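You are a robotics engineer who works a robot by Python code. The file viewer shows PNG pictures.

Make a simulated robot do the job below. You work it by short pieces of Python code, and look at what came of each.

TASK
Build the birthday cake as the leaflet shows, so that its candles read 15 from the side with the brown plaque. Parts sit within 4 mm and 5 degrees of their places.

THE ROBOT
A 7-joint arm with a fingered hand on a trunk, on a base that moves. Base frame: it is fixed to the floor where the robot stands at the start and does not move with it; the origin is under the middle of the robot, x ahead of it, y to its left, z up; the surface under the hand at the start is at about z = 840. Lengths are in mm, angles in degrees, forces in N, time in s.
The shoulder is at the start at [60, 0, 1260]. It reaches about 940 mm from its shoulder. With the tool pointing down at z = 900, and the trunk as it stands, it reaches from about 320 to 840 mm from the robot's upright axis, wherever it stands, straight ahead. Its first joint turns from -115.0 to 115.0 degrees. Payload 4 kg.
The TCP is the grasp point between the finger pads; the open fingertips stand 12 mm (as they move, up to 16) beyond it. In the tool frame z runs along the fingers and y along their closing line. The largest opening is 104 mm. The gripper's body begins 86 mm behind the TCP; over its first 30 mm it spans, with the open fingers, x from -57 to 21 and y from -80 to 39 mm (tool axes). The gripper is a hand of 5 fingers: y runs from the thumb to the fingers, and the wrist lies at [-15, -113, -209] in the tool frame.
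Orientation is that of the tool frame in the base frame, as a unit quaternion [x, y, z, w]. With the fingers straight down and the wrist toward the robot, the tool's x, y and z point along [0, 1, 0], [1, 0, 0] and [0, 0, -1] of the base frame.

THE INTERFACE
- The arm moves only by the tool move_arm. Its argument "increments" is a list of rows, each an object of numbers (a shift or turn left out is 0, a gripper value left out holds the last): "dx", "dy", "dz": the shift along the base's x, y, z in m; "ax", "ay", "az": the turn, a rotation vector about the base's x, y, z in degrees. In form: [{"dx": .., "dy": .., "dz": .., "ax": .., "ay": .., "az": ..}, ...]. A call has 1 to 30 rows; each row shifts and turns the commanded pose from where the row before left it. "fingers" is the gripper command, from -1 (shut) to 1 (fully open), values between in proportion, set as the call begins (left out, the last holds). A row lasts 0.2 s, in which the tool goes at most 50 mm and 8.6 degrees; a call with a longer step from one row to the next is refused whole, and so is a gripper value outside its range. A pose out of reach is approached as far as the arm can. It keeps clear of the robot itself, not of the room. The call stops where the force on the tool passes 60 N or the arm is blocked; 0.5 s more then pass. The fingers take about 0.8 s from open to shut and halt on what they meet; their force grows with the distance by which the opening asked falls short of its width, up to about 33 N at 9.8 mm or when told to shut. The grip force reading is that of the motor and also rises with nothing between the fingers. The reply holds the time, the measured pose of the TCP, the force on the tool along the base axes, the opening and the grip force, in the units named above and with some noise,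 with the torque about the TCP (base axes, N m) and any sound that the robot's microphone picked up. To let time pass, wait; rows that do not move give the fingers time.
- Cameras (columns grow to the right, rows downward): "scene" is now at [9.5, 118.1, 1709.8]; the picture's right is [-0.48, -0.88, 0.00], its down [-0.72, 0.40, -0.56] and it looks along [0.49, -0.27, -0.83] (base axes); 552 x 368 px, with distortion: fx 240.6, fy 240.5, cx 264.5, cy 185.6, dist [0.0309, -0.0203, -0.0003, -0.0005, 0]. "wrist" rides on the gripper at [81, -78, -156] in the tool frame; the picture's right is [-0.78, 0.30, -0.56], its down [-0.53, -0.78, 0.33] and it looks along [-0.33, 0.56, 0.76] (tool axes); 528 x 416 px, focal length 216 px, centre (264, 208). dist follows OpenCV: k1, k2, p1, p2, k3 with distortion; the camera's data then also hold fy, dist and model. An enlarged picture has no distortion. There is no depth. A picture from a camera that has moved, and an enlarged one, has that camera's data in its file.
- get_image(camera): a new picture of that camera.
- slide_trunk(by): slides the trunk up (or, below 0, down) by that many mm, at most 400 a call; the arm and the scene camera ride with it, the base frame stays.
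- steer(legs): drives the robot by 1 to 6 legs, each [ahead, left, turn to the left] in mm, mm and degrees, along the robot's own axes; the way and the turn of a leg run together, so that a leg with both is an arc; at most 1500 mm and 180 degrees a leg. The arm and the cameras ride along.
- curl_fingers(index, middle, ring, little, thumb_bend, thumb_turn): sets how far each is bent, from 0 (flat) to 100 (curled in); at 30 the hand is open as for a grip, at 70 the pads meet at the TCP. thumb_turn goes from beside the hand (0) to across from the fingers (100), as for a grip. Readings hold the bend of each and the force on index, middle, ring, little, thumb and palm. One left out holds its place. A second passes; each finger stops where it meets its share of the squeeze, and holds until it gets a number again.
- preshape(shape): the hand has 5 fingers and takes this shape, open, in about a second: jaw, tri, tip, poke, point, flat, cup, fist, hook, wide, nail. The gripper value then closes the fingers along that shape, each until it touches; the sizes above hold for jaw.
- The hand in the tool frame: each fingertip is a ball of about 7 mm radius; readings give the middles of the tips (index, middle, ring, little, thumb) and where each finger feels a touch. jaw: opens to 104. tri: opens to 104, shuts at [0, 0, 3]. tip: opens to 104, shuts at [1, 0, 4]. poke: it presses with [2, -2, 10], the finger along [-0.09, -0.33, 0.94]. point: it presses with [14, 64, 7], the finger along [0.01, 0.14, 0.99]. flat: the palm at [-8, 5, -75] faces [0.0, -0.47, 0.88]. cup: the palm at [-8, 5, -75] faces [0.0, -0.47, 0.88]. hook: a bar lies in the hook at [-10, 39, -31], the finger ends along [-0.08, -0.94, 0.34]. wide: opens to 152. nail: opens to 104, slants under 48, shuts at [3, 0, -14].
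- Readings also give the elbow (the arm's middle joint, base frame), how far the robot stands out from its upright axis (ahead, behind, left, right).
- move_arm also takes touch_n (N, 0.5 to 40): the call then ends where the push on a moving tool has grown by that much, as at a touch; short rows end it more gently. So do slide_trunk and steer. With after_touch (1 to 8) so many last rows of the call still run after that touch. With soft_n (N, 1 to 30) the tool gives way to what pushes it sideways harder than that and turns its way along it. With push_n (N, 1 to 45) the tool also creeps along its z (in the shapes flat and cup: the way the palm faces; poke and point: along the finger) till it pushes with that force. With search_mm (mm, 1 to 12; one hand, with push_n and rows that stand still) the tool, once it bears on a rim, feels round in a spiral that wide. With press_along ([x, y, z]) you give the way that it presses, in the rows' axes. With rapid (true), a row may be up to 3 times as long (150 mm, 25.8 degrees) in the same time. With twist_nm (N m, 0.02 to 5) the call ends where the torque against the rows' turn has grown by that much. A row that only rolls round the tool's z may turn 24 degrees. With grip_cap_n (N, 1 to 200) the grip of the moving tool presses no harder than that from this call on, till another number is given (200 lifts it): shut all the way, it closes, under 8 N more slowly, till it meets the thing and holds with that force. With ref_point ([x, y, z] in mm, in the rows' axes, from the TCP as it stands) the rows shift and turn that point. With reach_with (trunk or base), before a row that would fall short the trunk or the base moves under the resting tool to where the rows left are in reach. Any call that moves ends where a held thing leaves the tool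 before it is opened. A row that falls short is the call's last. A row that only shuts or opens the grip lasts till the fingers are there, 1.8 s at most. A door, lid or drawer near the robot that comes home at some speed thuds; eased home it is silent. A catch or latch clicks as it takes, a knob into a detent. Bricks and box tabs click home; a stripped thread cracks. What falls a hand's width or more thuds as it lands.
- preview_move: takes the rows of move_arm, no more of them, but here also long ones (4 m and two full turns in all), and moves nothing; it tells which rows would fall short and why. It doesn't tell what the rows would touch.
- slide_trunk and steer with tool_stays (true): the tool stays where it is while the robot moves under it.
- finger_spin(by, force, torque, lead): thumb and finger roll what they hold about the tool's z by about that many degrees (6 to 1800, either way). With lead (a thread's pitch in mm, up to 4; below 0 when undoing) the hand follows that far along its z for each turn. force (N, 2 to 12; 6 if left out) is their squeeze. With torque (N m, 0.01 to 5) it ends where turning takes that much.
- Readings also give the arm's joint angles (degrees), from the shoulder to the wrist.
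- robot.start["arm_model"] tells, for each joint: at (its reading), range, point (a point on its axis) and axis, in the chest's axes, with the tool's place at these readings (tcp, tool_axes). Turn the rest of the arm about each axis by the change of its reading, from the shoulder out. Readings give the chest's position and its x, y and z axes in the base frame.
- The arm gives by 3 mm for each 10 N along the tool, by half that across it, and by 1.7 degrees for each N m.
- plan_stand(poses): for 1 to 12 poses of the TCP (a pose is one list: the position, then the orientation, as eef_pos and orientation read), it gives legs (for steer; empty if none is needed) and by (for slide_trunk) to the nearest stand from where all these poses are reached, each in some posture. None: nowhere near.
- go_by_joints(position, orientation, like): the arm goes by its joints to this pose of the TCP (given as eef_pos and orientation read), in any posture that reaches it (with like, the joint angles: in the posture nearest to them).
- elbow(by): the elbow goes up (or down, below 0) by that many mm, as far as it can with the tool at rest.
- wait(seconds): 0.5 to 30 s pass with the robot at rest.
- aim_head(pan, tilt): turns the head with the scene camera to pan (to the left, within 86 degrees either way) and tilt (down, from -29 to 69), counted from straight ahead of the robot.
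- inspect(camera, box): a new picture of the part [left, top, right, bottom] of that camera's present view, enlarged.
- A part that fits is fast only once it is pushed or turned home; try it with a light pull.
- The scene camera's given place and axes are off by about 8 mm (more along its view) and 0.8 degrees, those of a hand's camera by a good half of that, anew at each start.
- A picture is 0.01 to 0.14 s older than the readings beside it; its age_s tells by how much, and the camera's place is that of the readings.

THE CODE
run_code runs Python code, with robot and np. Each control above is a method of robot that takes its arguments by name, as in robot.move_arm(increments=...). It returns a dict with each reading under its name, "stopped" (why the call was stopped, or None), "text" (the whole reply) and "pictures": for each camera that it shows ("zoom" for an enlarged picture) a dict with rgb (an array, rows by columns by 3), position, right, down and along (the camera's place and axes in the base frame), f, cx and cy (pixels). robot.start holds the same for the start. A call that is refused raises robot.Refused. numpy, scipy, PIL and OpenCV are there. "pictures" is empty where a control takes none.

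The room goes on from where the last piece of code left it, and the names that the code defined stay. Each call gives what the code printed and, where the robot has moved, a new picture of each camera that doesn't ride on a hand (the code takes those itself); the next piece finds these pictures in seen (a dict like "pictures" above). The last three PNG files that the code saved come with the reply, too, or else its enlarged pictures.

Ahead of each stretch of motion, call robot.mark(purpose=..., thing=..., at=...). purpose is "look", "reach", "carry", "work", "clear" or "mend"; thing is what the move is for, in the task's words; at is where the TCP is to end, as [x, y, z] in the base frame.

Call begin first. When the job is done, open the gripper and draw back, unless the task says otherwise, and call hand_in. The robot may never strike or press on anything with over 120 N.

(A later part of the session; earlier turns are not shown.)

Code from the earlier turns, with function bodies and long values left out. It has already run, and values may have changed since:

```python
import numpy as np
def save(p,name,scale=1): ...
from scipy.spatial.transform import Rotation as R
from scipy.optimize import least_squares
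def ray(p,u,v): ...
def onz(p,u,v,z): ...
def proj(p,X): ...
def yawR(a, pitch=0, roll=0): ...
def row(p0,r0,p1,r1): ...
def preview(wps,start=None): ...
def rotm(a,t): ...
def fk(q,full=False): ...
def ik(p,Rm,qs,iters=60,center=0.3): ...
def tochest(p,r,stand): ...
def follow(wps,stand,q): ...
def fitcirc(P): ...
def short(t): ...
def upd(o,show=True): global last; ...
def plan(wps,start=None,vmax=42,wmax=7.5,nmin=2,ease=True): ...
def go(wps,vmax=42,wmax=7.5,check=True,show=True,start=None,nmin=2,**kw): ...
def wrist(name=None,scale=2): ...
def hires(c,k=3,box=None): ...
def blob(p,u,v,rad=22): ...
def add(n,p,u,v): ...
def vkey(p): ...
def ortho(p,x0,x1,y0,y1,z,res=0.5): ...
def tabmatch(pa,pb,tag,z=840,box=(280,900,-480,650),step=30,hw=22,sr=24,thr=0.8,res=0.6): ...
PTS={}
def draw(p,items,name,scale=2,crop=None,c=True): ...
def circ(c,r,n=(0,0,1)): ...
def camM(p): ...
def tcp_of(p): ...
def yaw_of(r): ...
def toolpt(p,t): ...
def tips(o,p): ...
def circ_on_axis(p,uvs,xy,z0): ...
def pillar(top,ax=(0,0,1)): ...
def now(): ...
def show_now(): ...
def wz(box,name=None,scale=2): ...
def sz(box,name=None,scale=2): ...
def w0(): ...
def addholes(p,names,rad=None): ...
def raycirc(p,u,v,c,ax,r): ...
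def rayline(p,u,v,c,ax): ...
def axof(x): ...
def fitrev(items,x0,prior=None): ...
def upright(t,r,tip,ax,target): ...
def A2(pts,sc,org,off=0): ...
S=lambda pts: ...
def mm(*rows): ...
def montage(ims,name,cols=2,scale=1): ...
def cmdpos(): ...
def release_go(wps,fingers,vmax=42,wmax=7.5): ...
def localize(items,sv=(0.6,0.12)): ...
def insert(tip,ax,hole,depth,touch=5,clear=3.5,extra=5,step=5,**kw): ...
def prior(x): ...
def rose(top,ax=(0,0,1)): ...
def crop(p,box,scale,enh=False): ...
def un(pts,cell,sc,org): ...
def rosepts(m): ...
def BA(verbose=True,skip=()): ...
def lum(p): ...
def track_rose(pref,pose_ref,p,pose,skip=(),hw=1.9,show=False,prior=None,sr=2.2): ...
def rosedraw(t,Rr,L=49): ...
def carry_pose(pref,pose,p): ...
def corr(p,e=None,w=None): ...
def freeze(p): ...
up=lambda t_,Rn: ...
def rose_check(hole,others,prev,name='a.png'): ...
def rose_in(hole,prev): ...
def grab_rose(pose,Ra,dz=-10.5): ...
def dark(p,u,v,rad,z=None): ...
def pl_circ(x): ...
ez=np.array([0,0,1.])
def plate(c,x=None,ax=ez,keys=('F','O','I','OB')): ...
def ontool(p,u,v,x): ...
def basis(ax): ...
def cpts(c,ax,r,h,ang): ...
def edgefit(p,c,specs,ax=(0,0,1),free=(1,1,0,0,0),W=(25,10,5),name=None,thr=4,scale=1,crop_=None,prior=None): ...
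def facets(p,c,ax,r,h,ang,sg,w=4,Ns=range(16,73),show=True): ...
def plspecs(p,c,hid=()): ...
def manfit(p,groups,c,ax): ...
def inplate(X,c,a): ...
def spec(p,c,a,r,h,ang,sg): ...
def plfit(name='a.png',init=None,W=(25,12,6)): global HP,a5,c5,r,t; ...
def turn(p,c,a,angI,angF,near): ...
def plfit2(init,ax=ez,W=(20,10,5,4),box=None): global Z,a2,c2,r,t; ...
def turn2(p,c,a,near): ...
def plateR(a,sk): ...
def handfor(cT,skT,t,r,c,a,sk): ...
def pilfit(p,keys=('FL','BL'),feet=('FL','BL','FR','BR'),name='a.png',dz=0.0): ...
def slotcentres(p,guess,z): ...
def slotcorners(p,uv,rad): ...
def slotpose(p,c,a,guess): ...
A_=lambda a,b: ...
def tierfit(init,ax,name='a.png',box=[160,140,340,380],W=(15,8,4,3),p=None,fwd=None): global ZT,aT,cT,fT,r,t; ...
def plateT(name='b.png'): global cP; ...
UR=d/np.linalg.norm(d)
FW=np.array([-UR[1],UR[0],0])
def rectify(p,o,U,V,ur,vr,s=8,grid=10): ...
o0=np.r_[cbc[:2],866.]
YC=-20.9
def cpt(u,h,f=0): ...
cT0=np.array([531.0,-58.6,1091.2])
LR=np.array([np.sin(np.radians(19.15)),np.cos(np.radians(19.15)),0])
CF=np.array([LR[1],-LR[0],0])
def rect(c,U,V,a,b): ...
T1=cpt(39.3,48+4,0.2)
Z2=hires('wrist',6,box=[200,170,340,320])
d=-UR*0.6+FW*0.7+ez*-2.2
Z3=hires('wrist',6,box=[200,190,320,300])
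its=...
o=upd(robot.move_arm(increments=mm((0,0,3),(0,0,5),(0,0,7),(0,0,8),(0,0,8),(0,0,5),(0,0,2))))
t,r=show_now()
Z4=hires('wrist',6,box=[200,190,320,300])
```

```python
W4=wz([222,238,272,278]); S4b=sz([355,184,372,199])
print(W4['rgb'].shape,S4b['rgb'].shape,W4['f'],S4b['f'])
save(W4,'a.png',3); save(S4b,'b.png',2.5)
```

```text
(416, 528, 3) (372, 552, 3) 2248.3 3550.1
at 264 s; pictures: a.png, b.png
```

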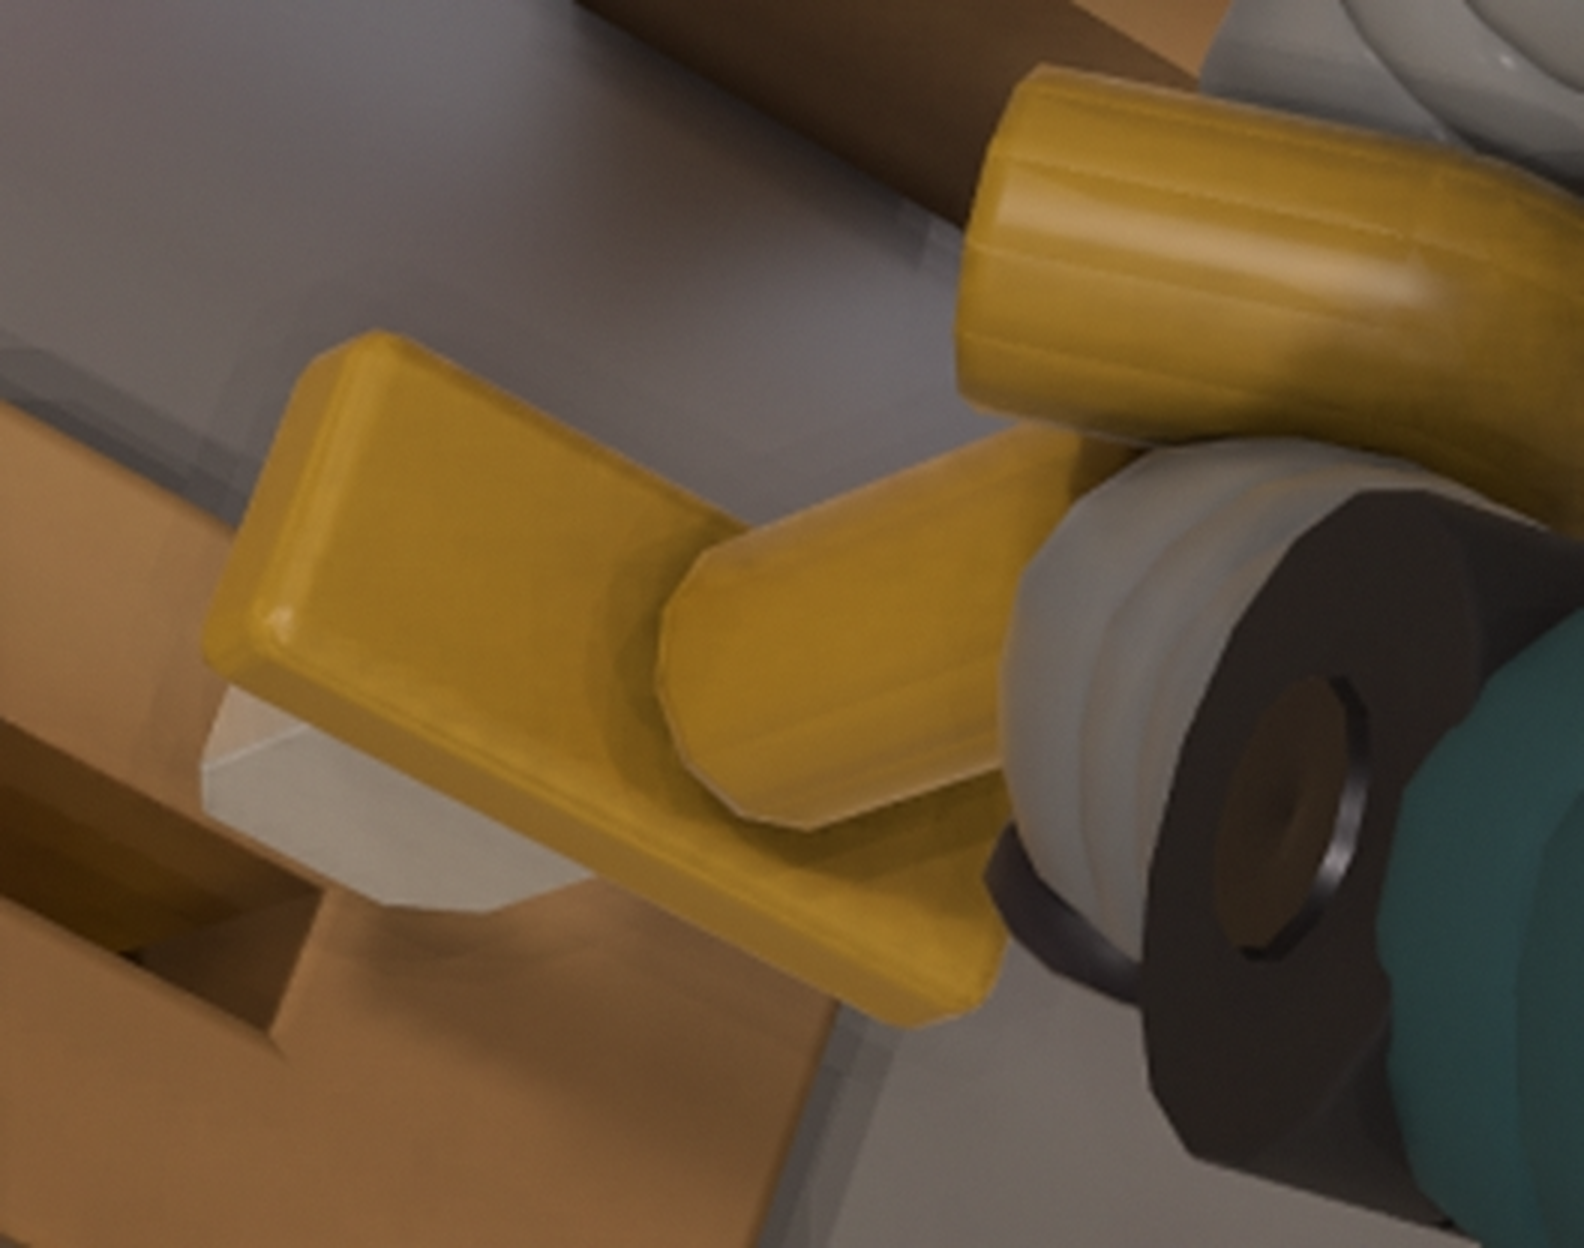

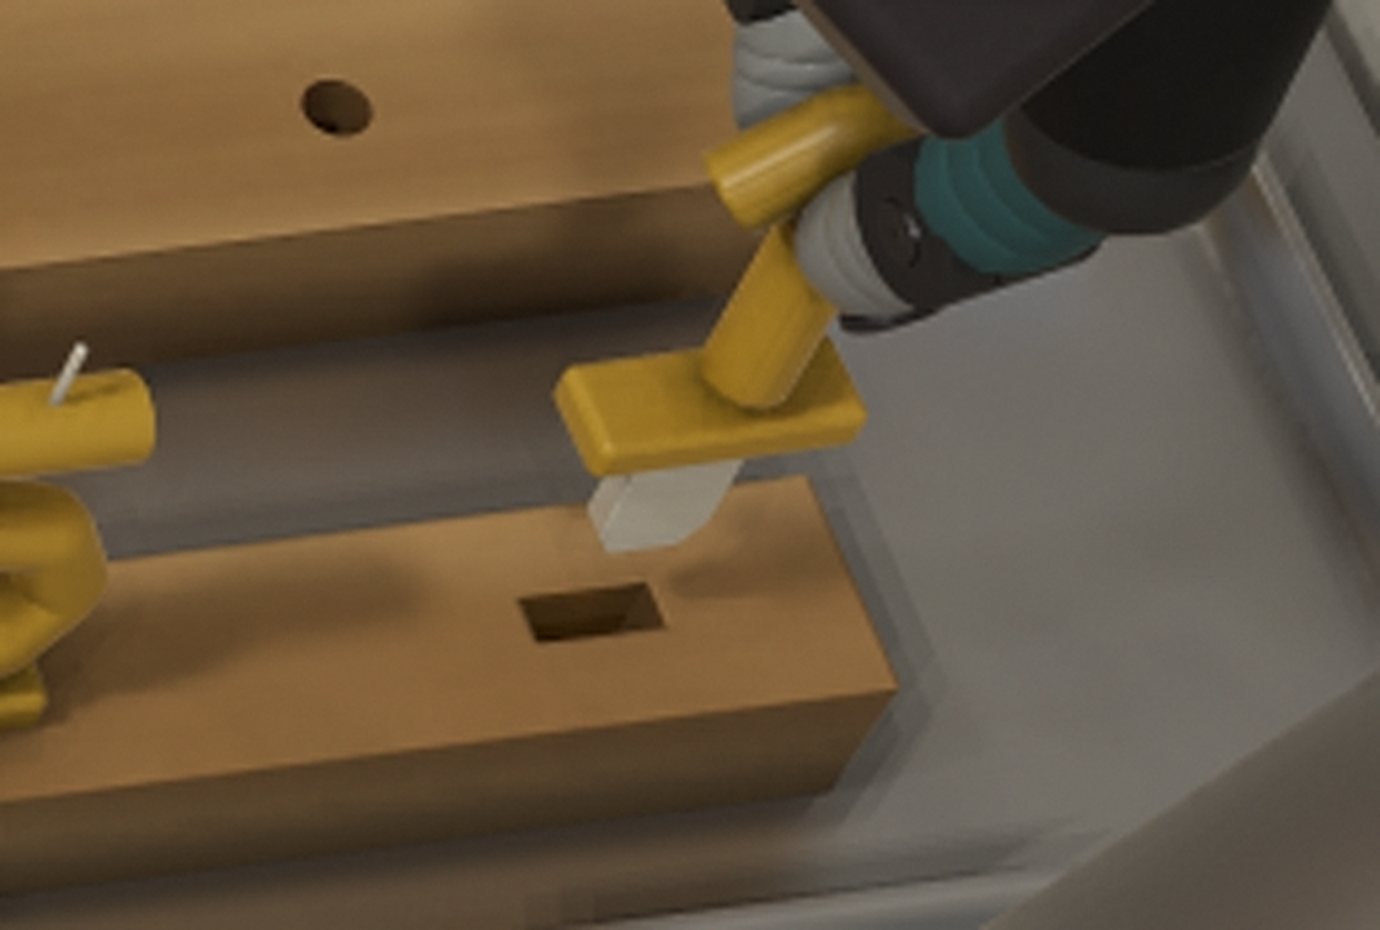

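```python
H4=hires('wrist',4,box=[130,110,400,330])
for i in (2,3,4): PTS['h%d'%i]=np.r_[PTS['ro%d'%i][:2],867.8]
its=[(PTS[k],) for k in('h1','h2','h3','h4','k1','k2','k3','k4')]+[(np.array([PTS[k] for k in('cbA','cbB','cbD','cbC','cbA')]),)]
draw(H4,its,'a.png',scale=1.3)
q=corr(H4)
obs=[]
for k,rr in(('h1',14),('h2',14),('h3',14),('k1',24),('k2',22),('k3',20)):
    uv=proj(q,PTS[k])[0]; c,_=blob(H4,*uv,rr+8); print(k,uv.round(1),c.round(1),onz(q,*c,867.8)-PTS[k]); obs.append((H4,(PTS[k],*c)))
localize(obs)
print('view pos',corr(H4)['position']-corr(H4,w=np.zeros(6))['position'])
q=corr(Z4); sl=np.array([onz(q,u/2,v/2,866) for u,v in((259,852),(387,918),(365,975),(234,905))]); print([((x-o0)@UR,(x-o0)@FW) for x in sl])
q=corr(S4b); sl2=np.array([onz(q,u/2.5,v/2.5,866) for u,v in((517,598),(648,581),(666,628),(535,645))]); print([((x-o0)@UR,(x-o0)@FW) for x in sl2])
```

```text
h1 [ 64.7 184.1] [ 61.9 185.8] [-0.82  0.56 -0.03]
h2 [274.  315.5] [271.7 318. ] [-1.07  0.61  0.  ]
h3 [450.7 427.2] [449.1 429.7] [-1.05  0.58  0.  ]
k1 [177.4  62.2] [174.4  63.5] [-0.96  0.79 -0.03]
k2 [354.6 188.2] [352.1 189.7] [-0.97  0.85 -0.03]
k3 [507.4 297.1] [505.1 298.5] [-0.9   0.99 -0.02]
view [-0.11 -0.59  0.38  0.01  0.14  0.04] before [0.91 1.05 1.02 1.05 1.03 1.  ] after [0.13 0.13 0.21 0.07 0.09 0.15]
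view pos [ 0.69  0.03 -0.15]
[(np.float64(32.28839876565199), np.float64(3.007106451233074)), (np.float64(47.514860308122216), np.float64(3.1120328739218093)), (np.float64(47.56503769674062), np.float64(-2.9834148406501297)), (np.float64(32.08579372249854), np.float64(-2.7566914500671604))]
[(np.float64(32.544429502692864), np.float64(2.9530026123795365)), (np.float64(47.597013929916216), np.float64(3.026483808303334)), (np.float64(47.373466868985005), np.float64(-3.0923862176345027)), (np.float64(32.37321603373056), np.float64(-3.159116446485048))]
at 264 s; pictures: a.png
```

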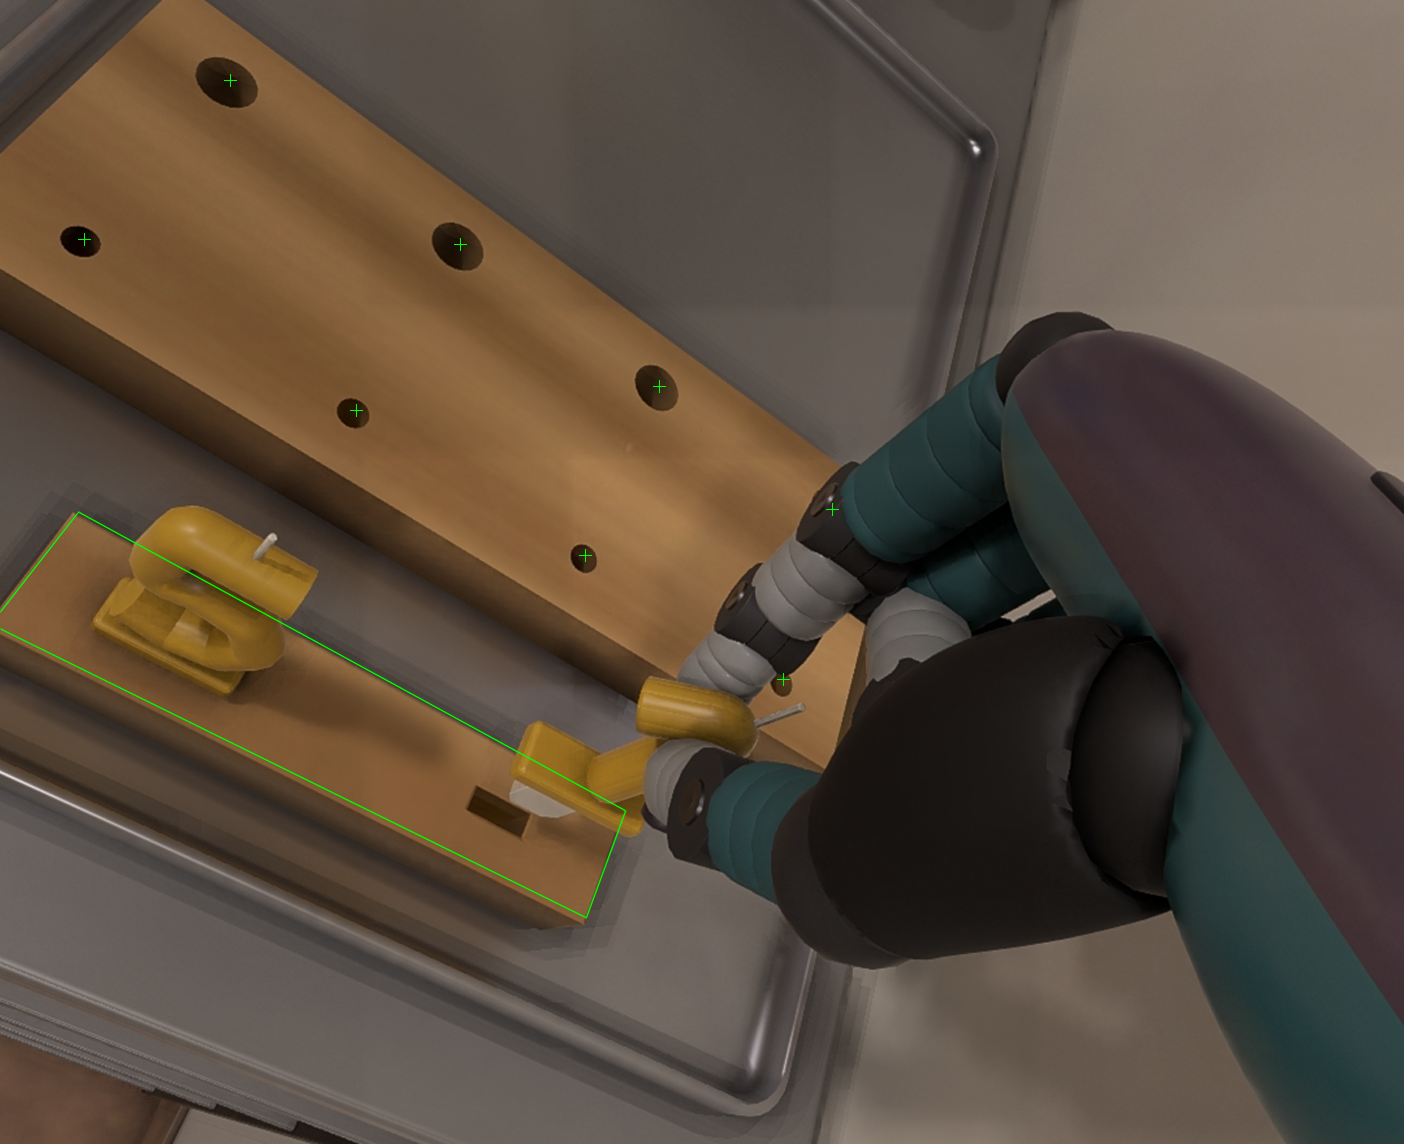

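```python
t3,r3=tcp_of(Z3); t4,r4=tcp_of(Z4)
M0=R.from_matrix(np.array([UR,FW,ez]).T)
def tabpts(d):
    a,b,Ls,a2,b2,L=d; return dict(NLs=(-a,-b,-Ls),NLt=(-a2,-b2,-L),NRt=(a2,-b2,-L),NRs=(a,-b,-Ls),FLs=(-a,b,-Ls),wick=(1.7,0,70.5))
OB=[(W4,'NLs',201/3,768/3),(W4,'NLt',204/3,808/3),(W4,'NRt',385/3,904/3),(W4,'NRs',485/3,912/3),(W4,'FLs',230/3,684/3),(Z4,'wick',1009/2,672/2),
    (S4b,'NLs',599/2.5,532/2.5),(S4b,'NLt',610/2.5,553/2.5),(S4b,'NRt',677/2.5,544/2.5),(S4b,'NRs',708/2.5,521/2.5),(S4b,'FLs',587/2.5,510/2.5)]
c0=cpt(40,0)+[0,0,38]
def f(x):
    P=tabpts(x[6:]); Rm=R.from_rotvec(x[3:6],degrees=True)*M0; res=[]
    for p,k,u,v in OB:
        o_,d_=ray(corr(p),u,v); res+=list(np.cross(c0+x[:3]+Rm.apply(P[k])-o_,d_)/(0.15 if p['kind']=='wrist' else 0.3))
    return np.r_[res,x[:3]/[1.2,1.2,0.7],x[3:6]/1.5,(x[10]-x[7]*0.8)/0.7]
s=least_squares(f,[0,0,0,0,0,0,6.5,2,15,4.5,1.5,18]); print(s.x.round(2),np.abs(s.fun).max())
print('sd',np.sqrt(np.diag(np.linalg.inv(s.jac.T@s.jac))).round(2))
TAB=s.x[6:]; cC=c0+s.x[:3]; RC=R.from_rotvec(s.x[3:6],degrees=True)*M0
def tabwire(c,Rm,d=None):
    a,b,Ls,a2,b2,L=TAB if d is None else d
    W=[[(-a,-b,0),(-a,-b,-Ls),(-a2,-b2,-L),(a2,-b2,-L),(a,-b,-Ls),(a,-b,0)],[(-a,-b,-Ls),(-a,b,-Ls),(-a,b,0)],[(-a2,-b2,-L),(-a2,b2,-L),(a2,b2,-L),(a2,-b2,-L)],
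       [(-15,-6.5,0),(15,-6.5,0),(15,6.5,0),(-15,6.5,0),(-15,-6.5,0)],[(-15,-6.5,4),(15,-6.5,4),(15,6.5,4),(-15,6.5,4),(-15,-6.5,4)]]
    return [(c+Rm.apply(np.array(w,float)),) for w in W]
montage([draw(W4,tabwire(cC,RC),None,scale=1.65),draw(S4b,tabwire(cC,RC),None,scale=3,crop=[150,80,430,290])],'a.png')
```

```text
[ 0.31  0.85  0.12  0.89  1.57  0.48  6.11  1.58 16.95  3.91  1.55 20.83] 1.0440706971599822
sd [0.15 0.3  0.67 0.45 0.21 0.7  0.09 0.09 0.89 0.1  0.17 0.95]
at 264 s; pictures: a.png
```

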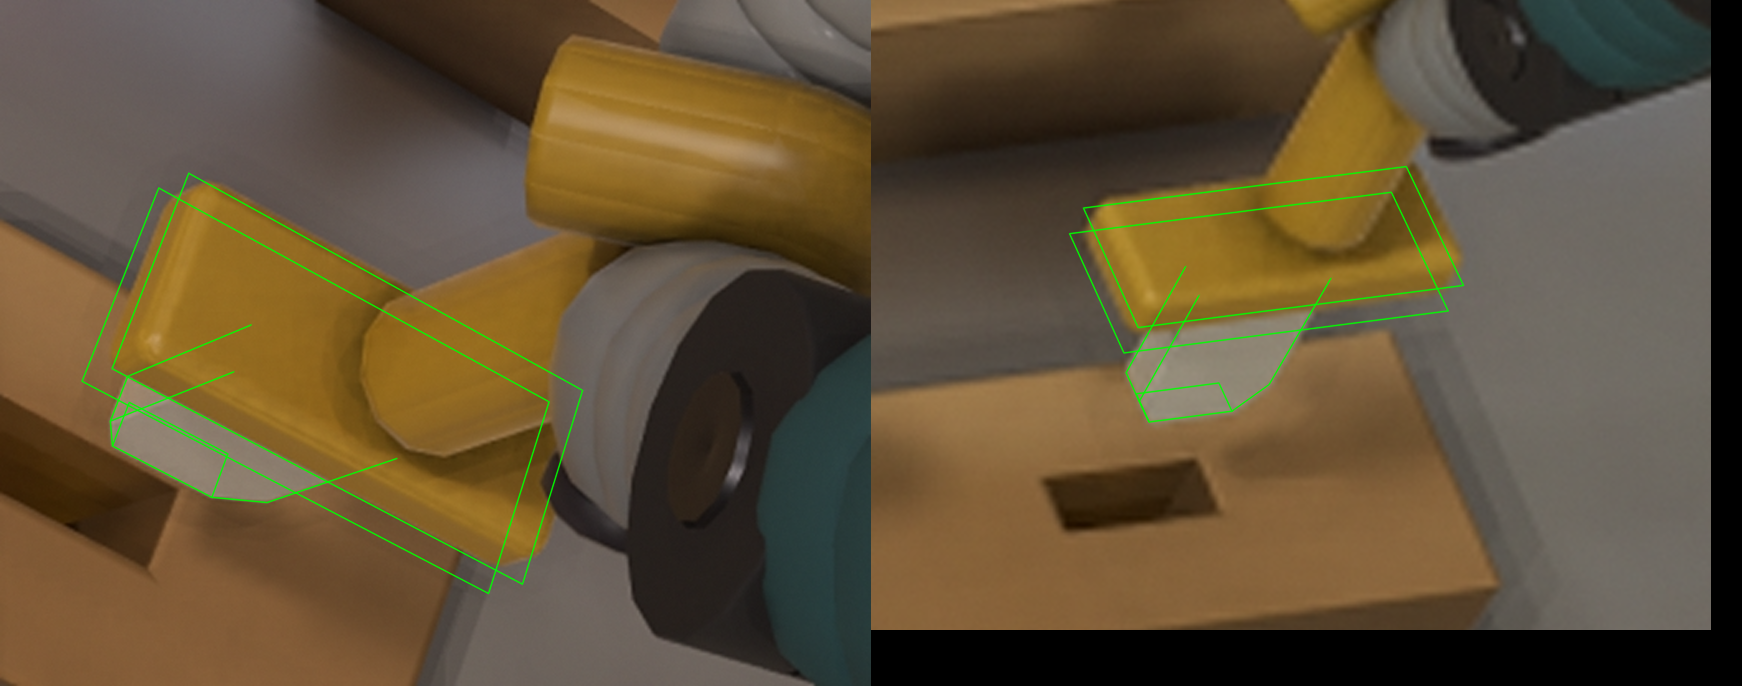

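```python
def footedges(d,rr=1.2):
    A,B,Hh=d
    return dict(LB=((-A+rr,0,rr),(0,1,0)),NB=((0,-B+rr,rr),(1,0,0)),FT=((0,B-rr,Hh-rr),(1,0,0)),RT=((A-rr,0,Hh-rr),(0,1,0)))
EB=[(W4,k,u/3,v/3) for k,u,v in(('LB',207,628),('LB',298,382),('NB',232,686),('NB',870,1013),('FT',410,342),('FT',745,523),('RT',997,975),('RT',1005,942))]+\
   [(S4b,k,u/2.5,v/2.5) for k,u,v in(('LB',557,400),('LB',589,466),('NB',612,476),('NB',848,441),('FT',580,363),('FT',700,347),('RT',833,343),('RT',864,405))]
def f(x):
    P=tabpts(x[6:12]); Rm=R.from_rotvec(x[3:6],degrees=True)*M0; res=[]; c=c0+x[:3]; E=footedges(x[12:15])
    for p,k,u,v in OB:
        o_,d_=ray(corr(p),u,v); o_=o_+(x[15:18] if p['kind']=='scene' else 0); res+=list(np.cross(c+Rm.apply(P[k])-o_,d_)/(0.1 if p['kind']=='wrist' else 0.2)/(3 if k in('wick','FLs') else 1))
    for p,k,u,v in EB:
        o_,d_=ray(corr(p),u,v); o_=o_+(x[15:18] if p['kind']=='scene' else 0); a_,e_=E[k]; n=np.cross(d_,Rm.apply(e_)); n/=np.linalg.norm(n)
        n*=np.sign(n@Rm.apply(np.array(a_)-[0,0,2])); res.append(((o_-c-Rm.apply(a_))@n-1.2)/(0.1 if p['kind']=='wrist' else 0.2))
    return np.r_[res,x[:3]/[1.2,1.2,0.7],x[3:6]/1.5,(x[10]-x[7])/0.2,x[15:18]/0.3,(x[14]-4)/0.5]
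s=least_squares(f,[0,0,0,0,0,0,6.5,2,15,4.5,1.5,18,14,6,4,0,0,0]); print(s.x.round(2),np.abs(s.fun).max())
print('sd',np.sqrt(np.diag(np.linalg.inv(s.jac.T@s.jac))).round(2))
TAB=s.x[6:12]; FOOT=s.x[12:15]; cC=c0+s.x[:3]; RC=R.from_rotvec(s.x[3:6],degrees=True)*M0
def tabwire(c,Rm,d=None):
    a,b,Ls,a2,b2,L=TAB if d is None else d; A,B,Hh=FOOT
    W=[[(-a,-b,0),(-a,-b,-Ls),(-a2,-b2,-L),(a2,-b2,-L),(a,-b,-Ls),(a,-b,0)],[(-a,-b,-Ls),(-a,b,-Ls),(-a,b,0)],[(-a2,-b2,-L),(-a2,b2,-L),(a2,b2,-L),(a2,-b2,-L)],
       [(-A,B,0),(-A,-B,0),(A,-B,0),(A,-B,Hh),(A,B,Hh),(-A,B,Hh),(-A,B,0)]]
    return [(c+Rm.apply(np.array(w,float)),) for w in W]
montage([draw(W4,tabwire(cC,RC),None,scale=1.65),draw(S4b,tabwire(cC,RC),None,scale=3,crop=[150,80,430,290])],'a.png')
# candle in the tool frame (through the camera frame, free of the view correction)
def cam(q): return np.array(q['position'],float),R.from_matrix(np.array([q['right'],q['down'],q['along']]).T)
def totool(p,c,Rm):
    o1,m1=cam(corr(p)); o2,m2=cam(corr(p,w=np.zeros(6))); t,r=tcp_of(p); D=m2*m1.inv()
    return r.inv().apply(o2+D.apply(c-o1)-t), r.inv()*D*Rm
cH,RH=totool(W4,cC,RC); print('foot in tool',cH,'tab tip',cH+RH.apply([0,0,-TAB[5]]),'axes',RH.as_matrix().round(3))
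```

```text
[ 0.85  0.    0.47  0.09  1.24  0.79  6.11  1.76 19.42  3.93  1.76 23.41 15.08  6.19  4.45 -0.09  0.35 -0.27] 1.482487875456826
sd [0.14 0.33 0.59 0.33 0.23 0.25 0.07 0.12 0.41 0.07 0.14 0.45 0.13 0.11 0.44 0.12 0.19 0.25]
foot in tool [-1.11 -0.54 50.38] tab tip [-1.32 -1.14 73.79] axes [[-1.    0.02  0.01]
 [ 0.02  1.    0.03]
 [-0.01  0.03 -1.  ]]
at 264 s; pictures: a.png
```

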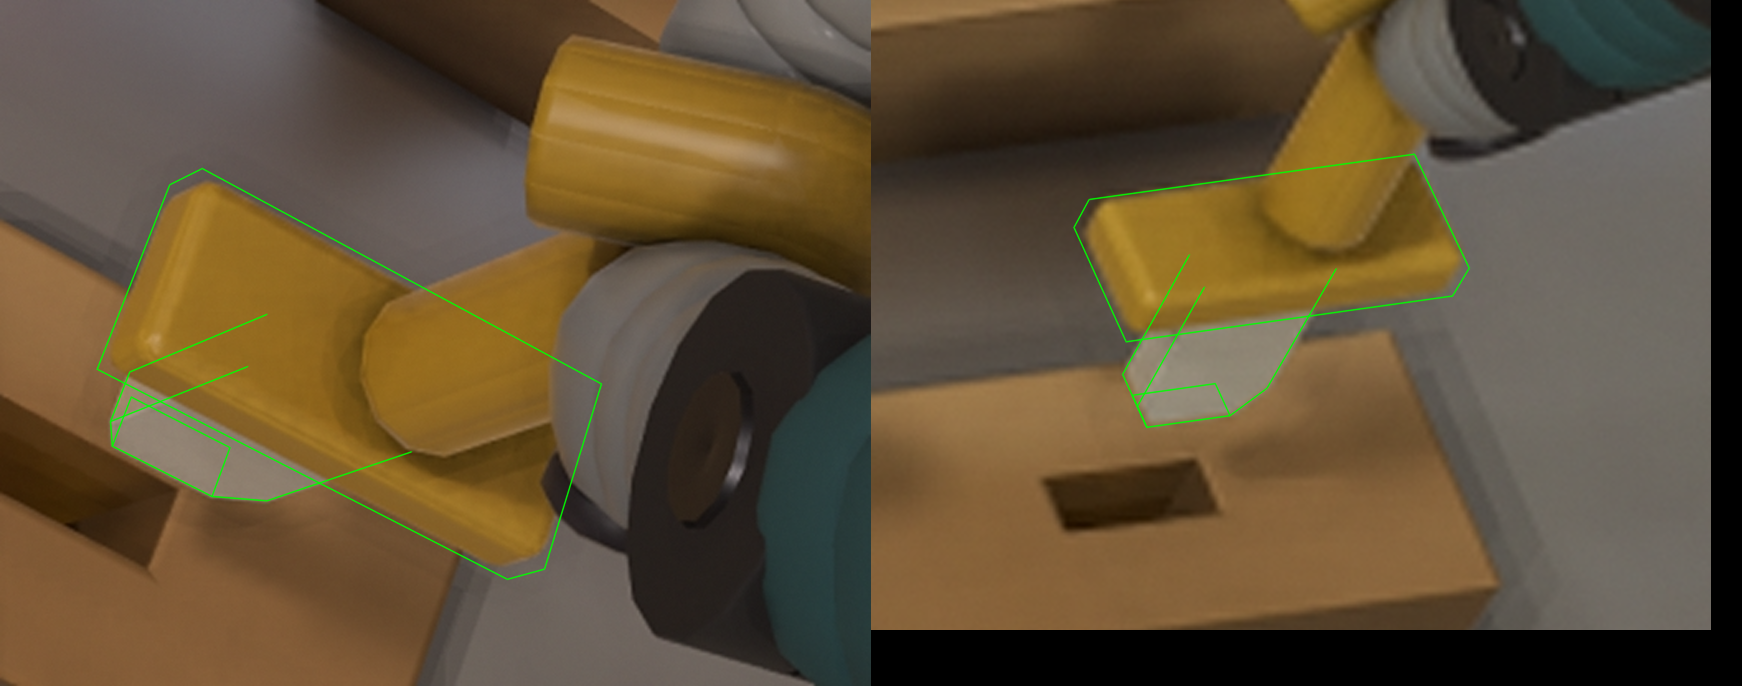

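```python
MC=R.from_matrix(np.array([-LR,CF,ez]).T)
SL=cT0+LR*21.05; SR=cT0-LR*21.05
def handat(foot,Mc=None):
    r_=(MC if Mc is None else Mc)*RH.inv(); return np.array(foot,float)-r_.apply(cH),r_
tH,rH=handat(SL+[0,0,23+11]); print(tH,yaw_of(rH))
t,r=now()
wps=[(t+[0,0,85],r),(np.array([390,-290,1180.]),rH),(tH+[-18,-35,22],rH),(tH,rH)]
print(preview(wps+[(tH-[0,0,36],rH)])[:200])
robot.mark(purpose='carry',thing='candle 1',at=[float(x) for x in tH.round()])
o=go(wps,start=(t,r),vmax=36)
t,r=show_now(); print(o['fingertips'])
Z5=hires('wrist',6,box=[195,215,315,305])
cN,RN=t+r.apply(cH),r*RH
draw(Z5,tabwire(cN,RN)+[(rect(SL,LR,CF,7,2.65),(255,0,0)),(rect(SR,LR,CF,7,2.65),(255,0,0))],'a.png',scale=2.3)
S5=sz([215,125,260,170]); draw(S5,tabwire(cN,RN)+[(rect(SL,LR,CF,7,2.65),(255,0,0))],'b.png',scale=3)
```

```text
[ 537.46  -37.82 1175.59] -20.267466652221263
every row is in reach
fingertips at the last pose, as now bent (base frame): [[548.0, -39.0, 1136.0], [532.0, -45.0, 1199.0], [524.0, -59.0, 1206.0], [518.0, -69.0, 1210.0], [530.0, -34.0, 1137.0]]
t 269.1 stop None pos [537.9, -38.7, 1174.3] yaw -20.0 z-axis [ 0.02 -0.   -1.  ] F [-0.3, -0.3, -0.2] T [0.01, -0.02, 0.01] w 5.9 gf 7.3 ff [6.1, 0.0, 0.0, 0.0, 5.9, 0.1] q [ -4.  14.  -7. 114. -32.  17.  46.]
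    touch [[0.1, 6.1, 2.8], None, None, None, [-1.3, -4.6, 3.2]]
now [ 536.46  -39.36 1173.77] yaw -20.10 tilt [ 1.49 -0.07]
[[1.5, 10.8, 4.0], [-9.0, -1.6, -58.2], [-25.0, -3.5, -66.4], [-36.9, -6.0, -70.2], [-0.3, -9.0, 3.0]]
at 269 s; pictures: scene, a.png, b.png
```

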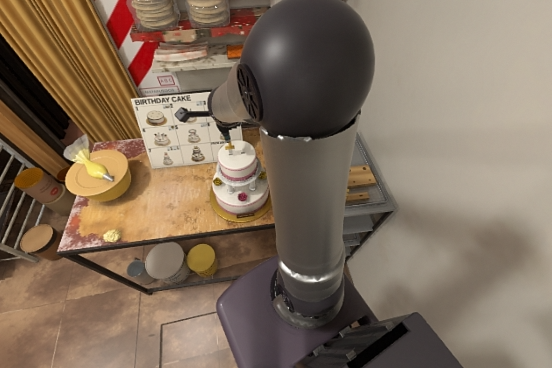

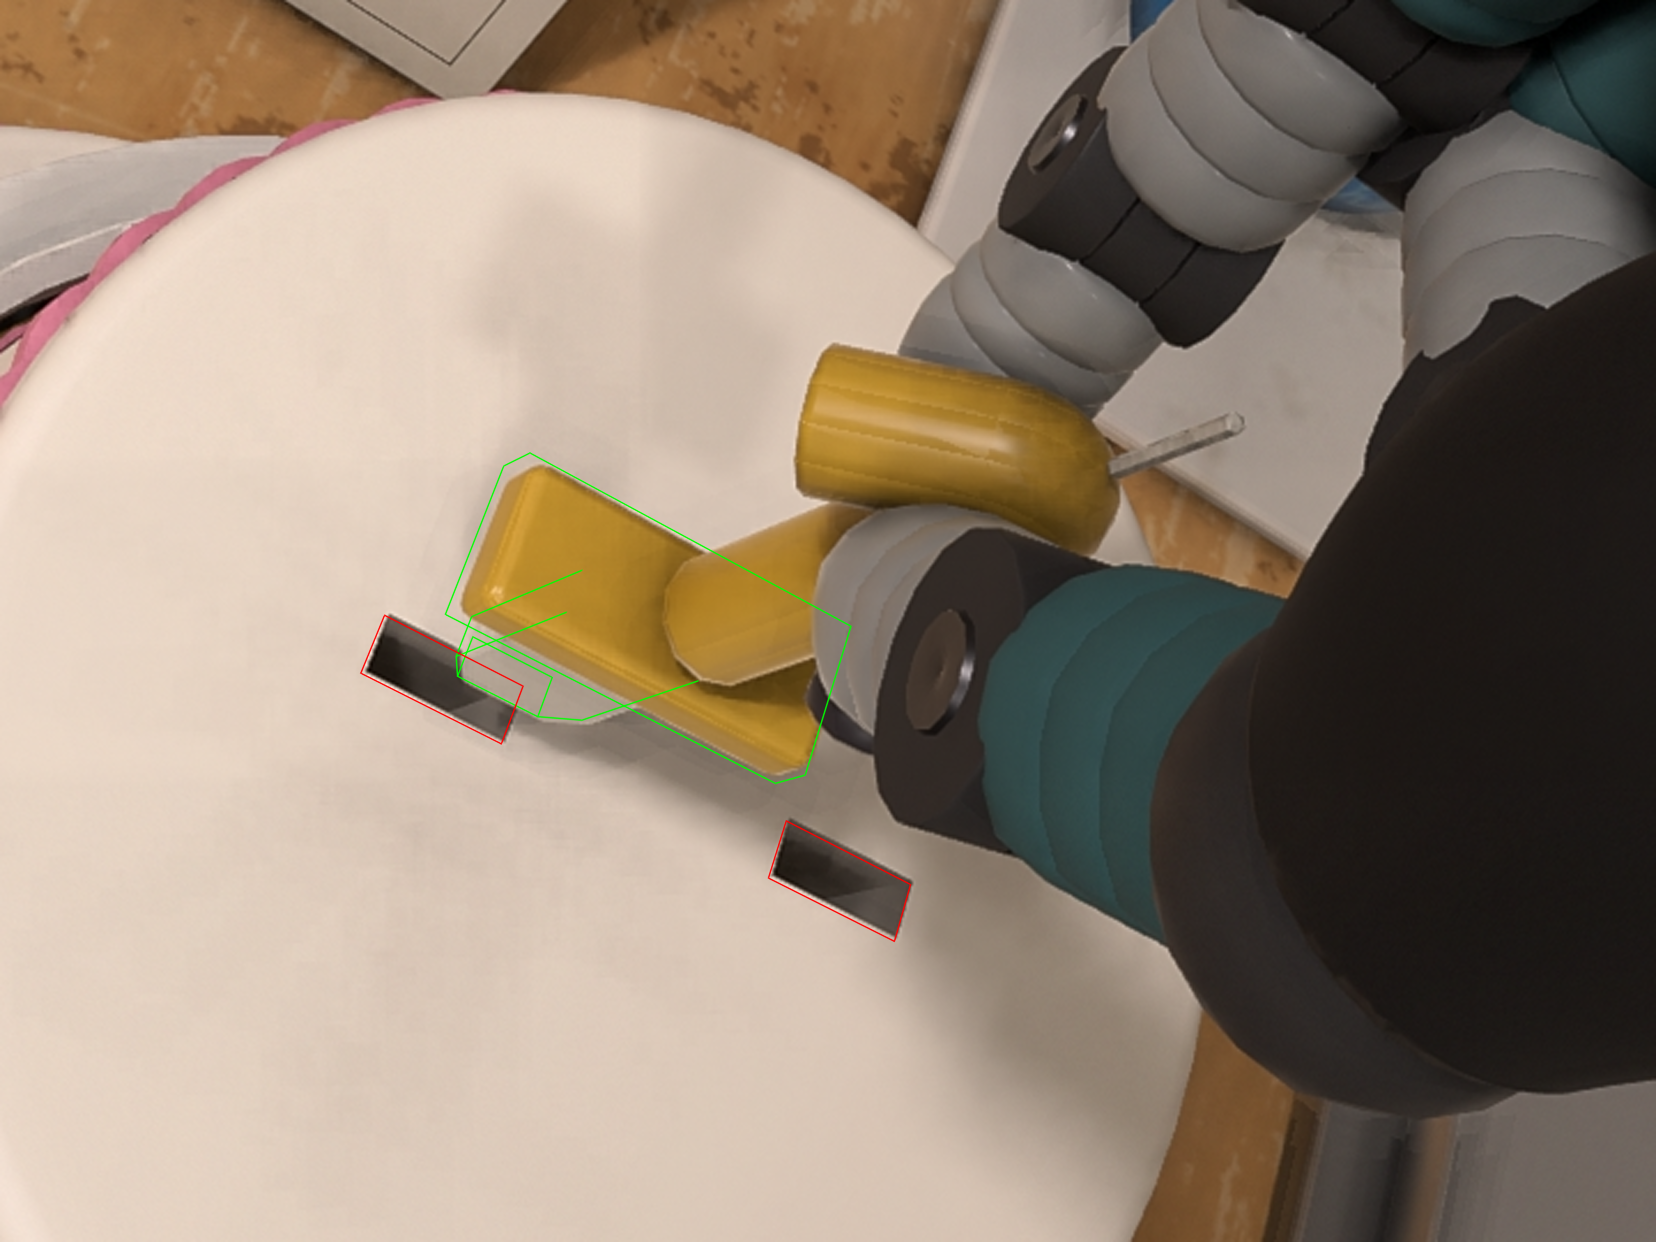

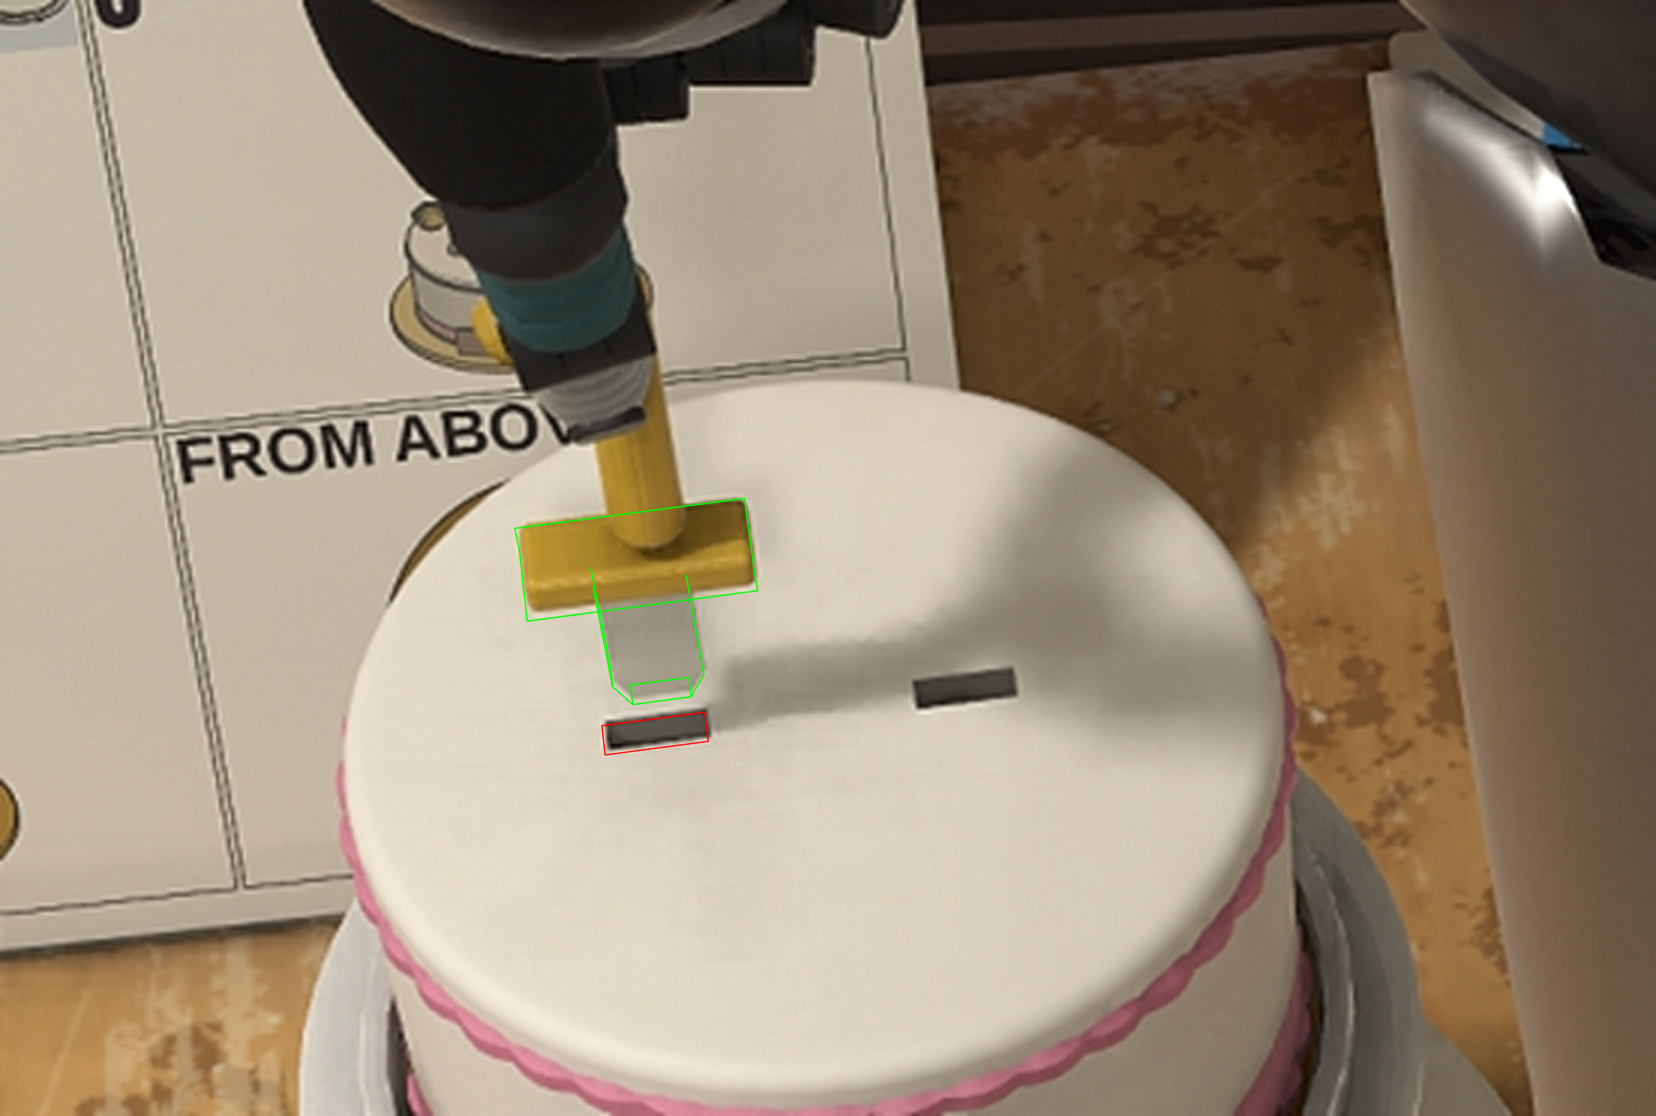

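```python
def relray(p,slotpx,slotX,px):
    """ray through px, shifted so that the seen slot corners fall on their model places"""
    q=corr(p); d=np.mean([np.array(X)-onz(q,u,v,X[2]) for (u,v),X in zip(slotpx,slotX)],0)
    o_,d_=ray(q,*px); return o_+d,d_,d
def sc(S,i,j): return S-LR*7*i+CF*2.65*j   # i: +right, j: +far
def cross2(a,b):
    A=np.zeros((3,3));B=np.zeros(3)
    for o_,d_,_ in(a,b): M=np.eye(3)-np.outer(d_,d_);A+=M;B+=M@o_
    X=np.linalg.solve(A,B); return X,np.linalg.norm(np.cross(X-a[0],a[1]))*2
def rel(X,S): return np.array([(X-S)@-LR,(X-S)@CF,X[2]-S[2]])
k=2.3; a=relray(Z5,np.array([(389,614),(366,669),(504,740),(790,819),(913,882),(896,938),(772,875)])/k,[sc(SL,-1,1),sc(SL,-1,-1),sc(SL,1,-1),sc(SR,-1,1),sc(SR,1,1),sc(SR,1,-1),sc(SR,-1,-1)],np.array([502.5,697.5])/k)
k=3; b=relray(S5,np.array([(605,723),(707,709),(709,737),(608,750),(913,680),(1014,667),(1018,696),(917,709)])/k,[sc(S,i,j) for S in(SL,SR) for i,j in((-1,1),(1,1),(1,-1),(-1,-1))],np.array([663.5,696.5])/k)
X,e=cross2(a,b); print('shifts',a[2],b[2],'near tip edge rel',rel(X,SL),'gap',e)
print('model',rel(cN+RN.apply([0,-TAB[4],-TAB[5]])+a[2],SL),'candle axes',np.degrees((MC.inv()*RN).as_rotvec()))
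print('rays',MC.inv().apply(a[1]),MC.inv().apply(b[1]))
print(cmdpos(),t)
```

```text
shifts [-0.27  0.32  0.  ] [-0.59  0.59  0.  ] near tip edge rel [ 1.8  -2.68  9.28] gap 0.09559948480689828
model [ 1.63 -2.58  8.77] candle axes [-0.02 -0.05  0.17]
rays [ 0.34  0.31 -0.89] [-0.03  0.67 -0.74]
[ 537.71  -37.19 1175.41] [ 536.46  -39.36 1173.77]
at 269 s; pictures: scene
```

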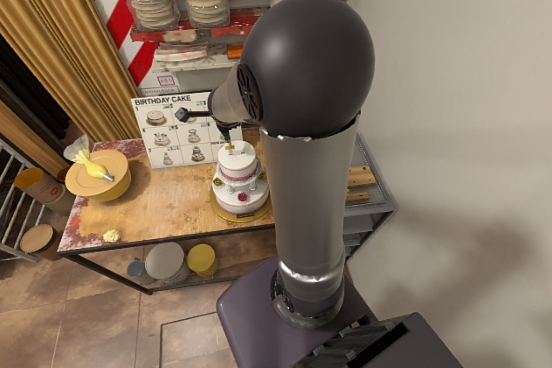

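```python
robot.mark(purpose='carry',thing='candle 1',at=[538,-38,1142])
d=LR*1.8+CF*0.9
o=upd(robot.move_arm(increments=mm(d*0.5-ez*2,d*0.5-ez*3,-ez*2)))
def look(S,name='a.png',wb=[222,243,272,283],sb=[226,142,242,158]):
    global WA,SA,cN,RN,t,r
    t,r=now(); cN,RN=t+r.apply(cH),r*RH
    WA=wz(wb); SA=sz(sb)
    its=tabwire(cN,RN)[:3]+[(rect(S,LR,CF,7,2.65),(255,0,0))]
    q=corr(SA); uv=proj(q,S+[0,0,5])[0]; cr=[int(uv[0]-88),int(uv[1]-70),int(uv[0]+88),int(uv[1]+69)]
    montage([crop(WA,[0,0,528,416],1.65),crop(SA,cr,4.95),draw(WA,its,None,scale=1.65),draw(SA,its,None,scale=4.95,crop=cr)],name)
    print('tcp',t,'model tip rel',rel(cN+RN.apply([0,0,-TAB[5]]),S),'scene crop',cr); return cr
cr=look(SL)
```

```text
t 270.2 stop None pos [540.9, -36.1, 1167.3] yaw -20.0 z-axis [ 0.02 -0.   -1.  ] F [-0.2, -0.2, -0.2] T [0.0, -0.01, 0.0] w 5.9 gf 7.0 ff [6.1, 0.0, 0.1, 0.0, 5.9, 0.0] q [ -5.  15.  -8. 114. -33.  16.  48.]
    touch [[-0.1, 5.5, 3.4], None, None, None, [-1.2, -4.4, 3.2]]
tcp [ 539.17  -37.2  1167.66] model tip rel [-1.1   1.3   2.66] scene crop [133, 169, 309, 308]
at 270 s; pictures: scene, a.png
```

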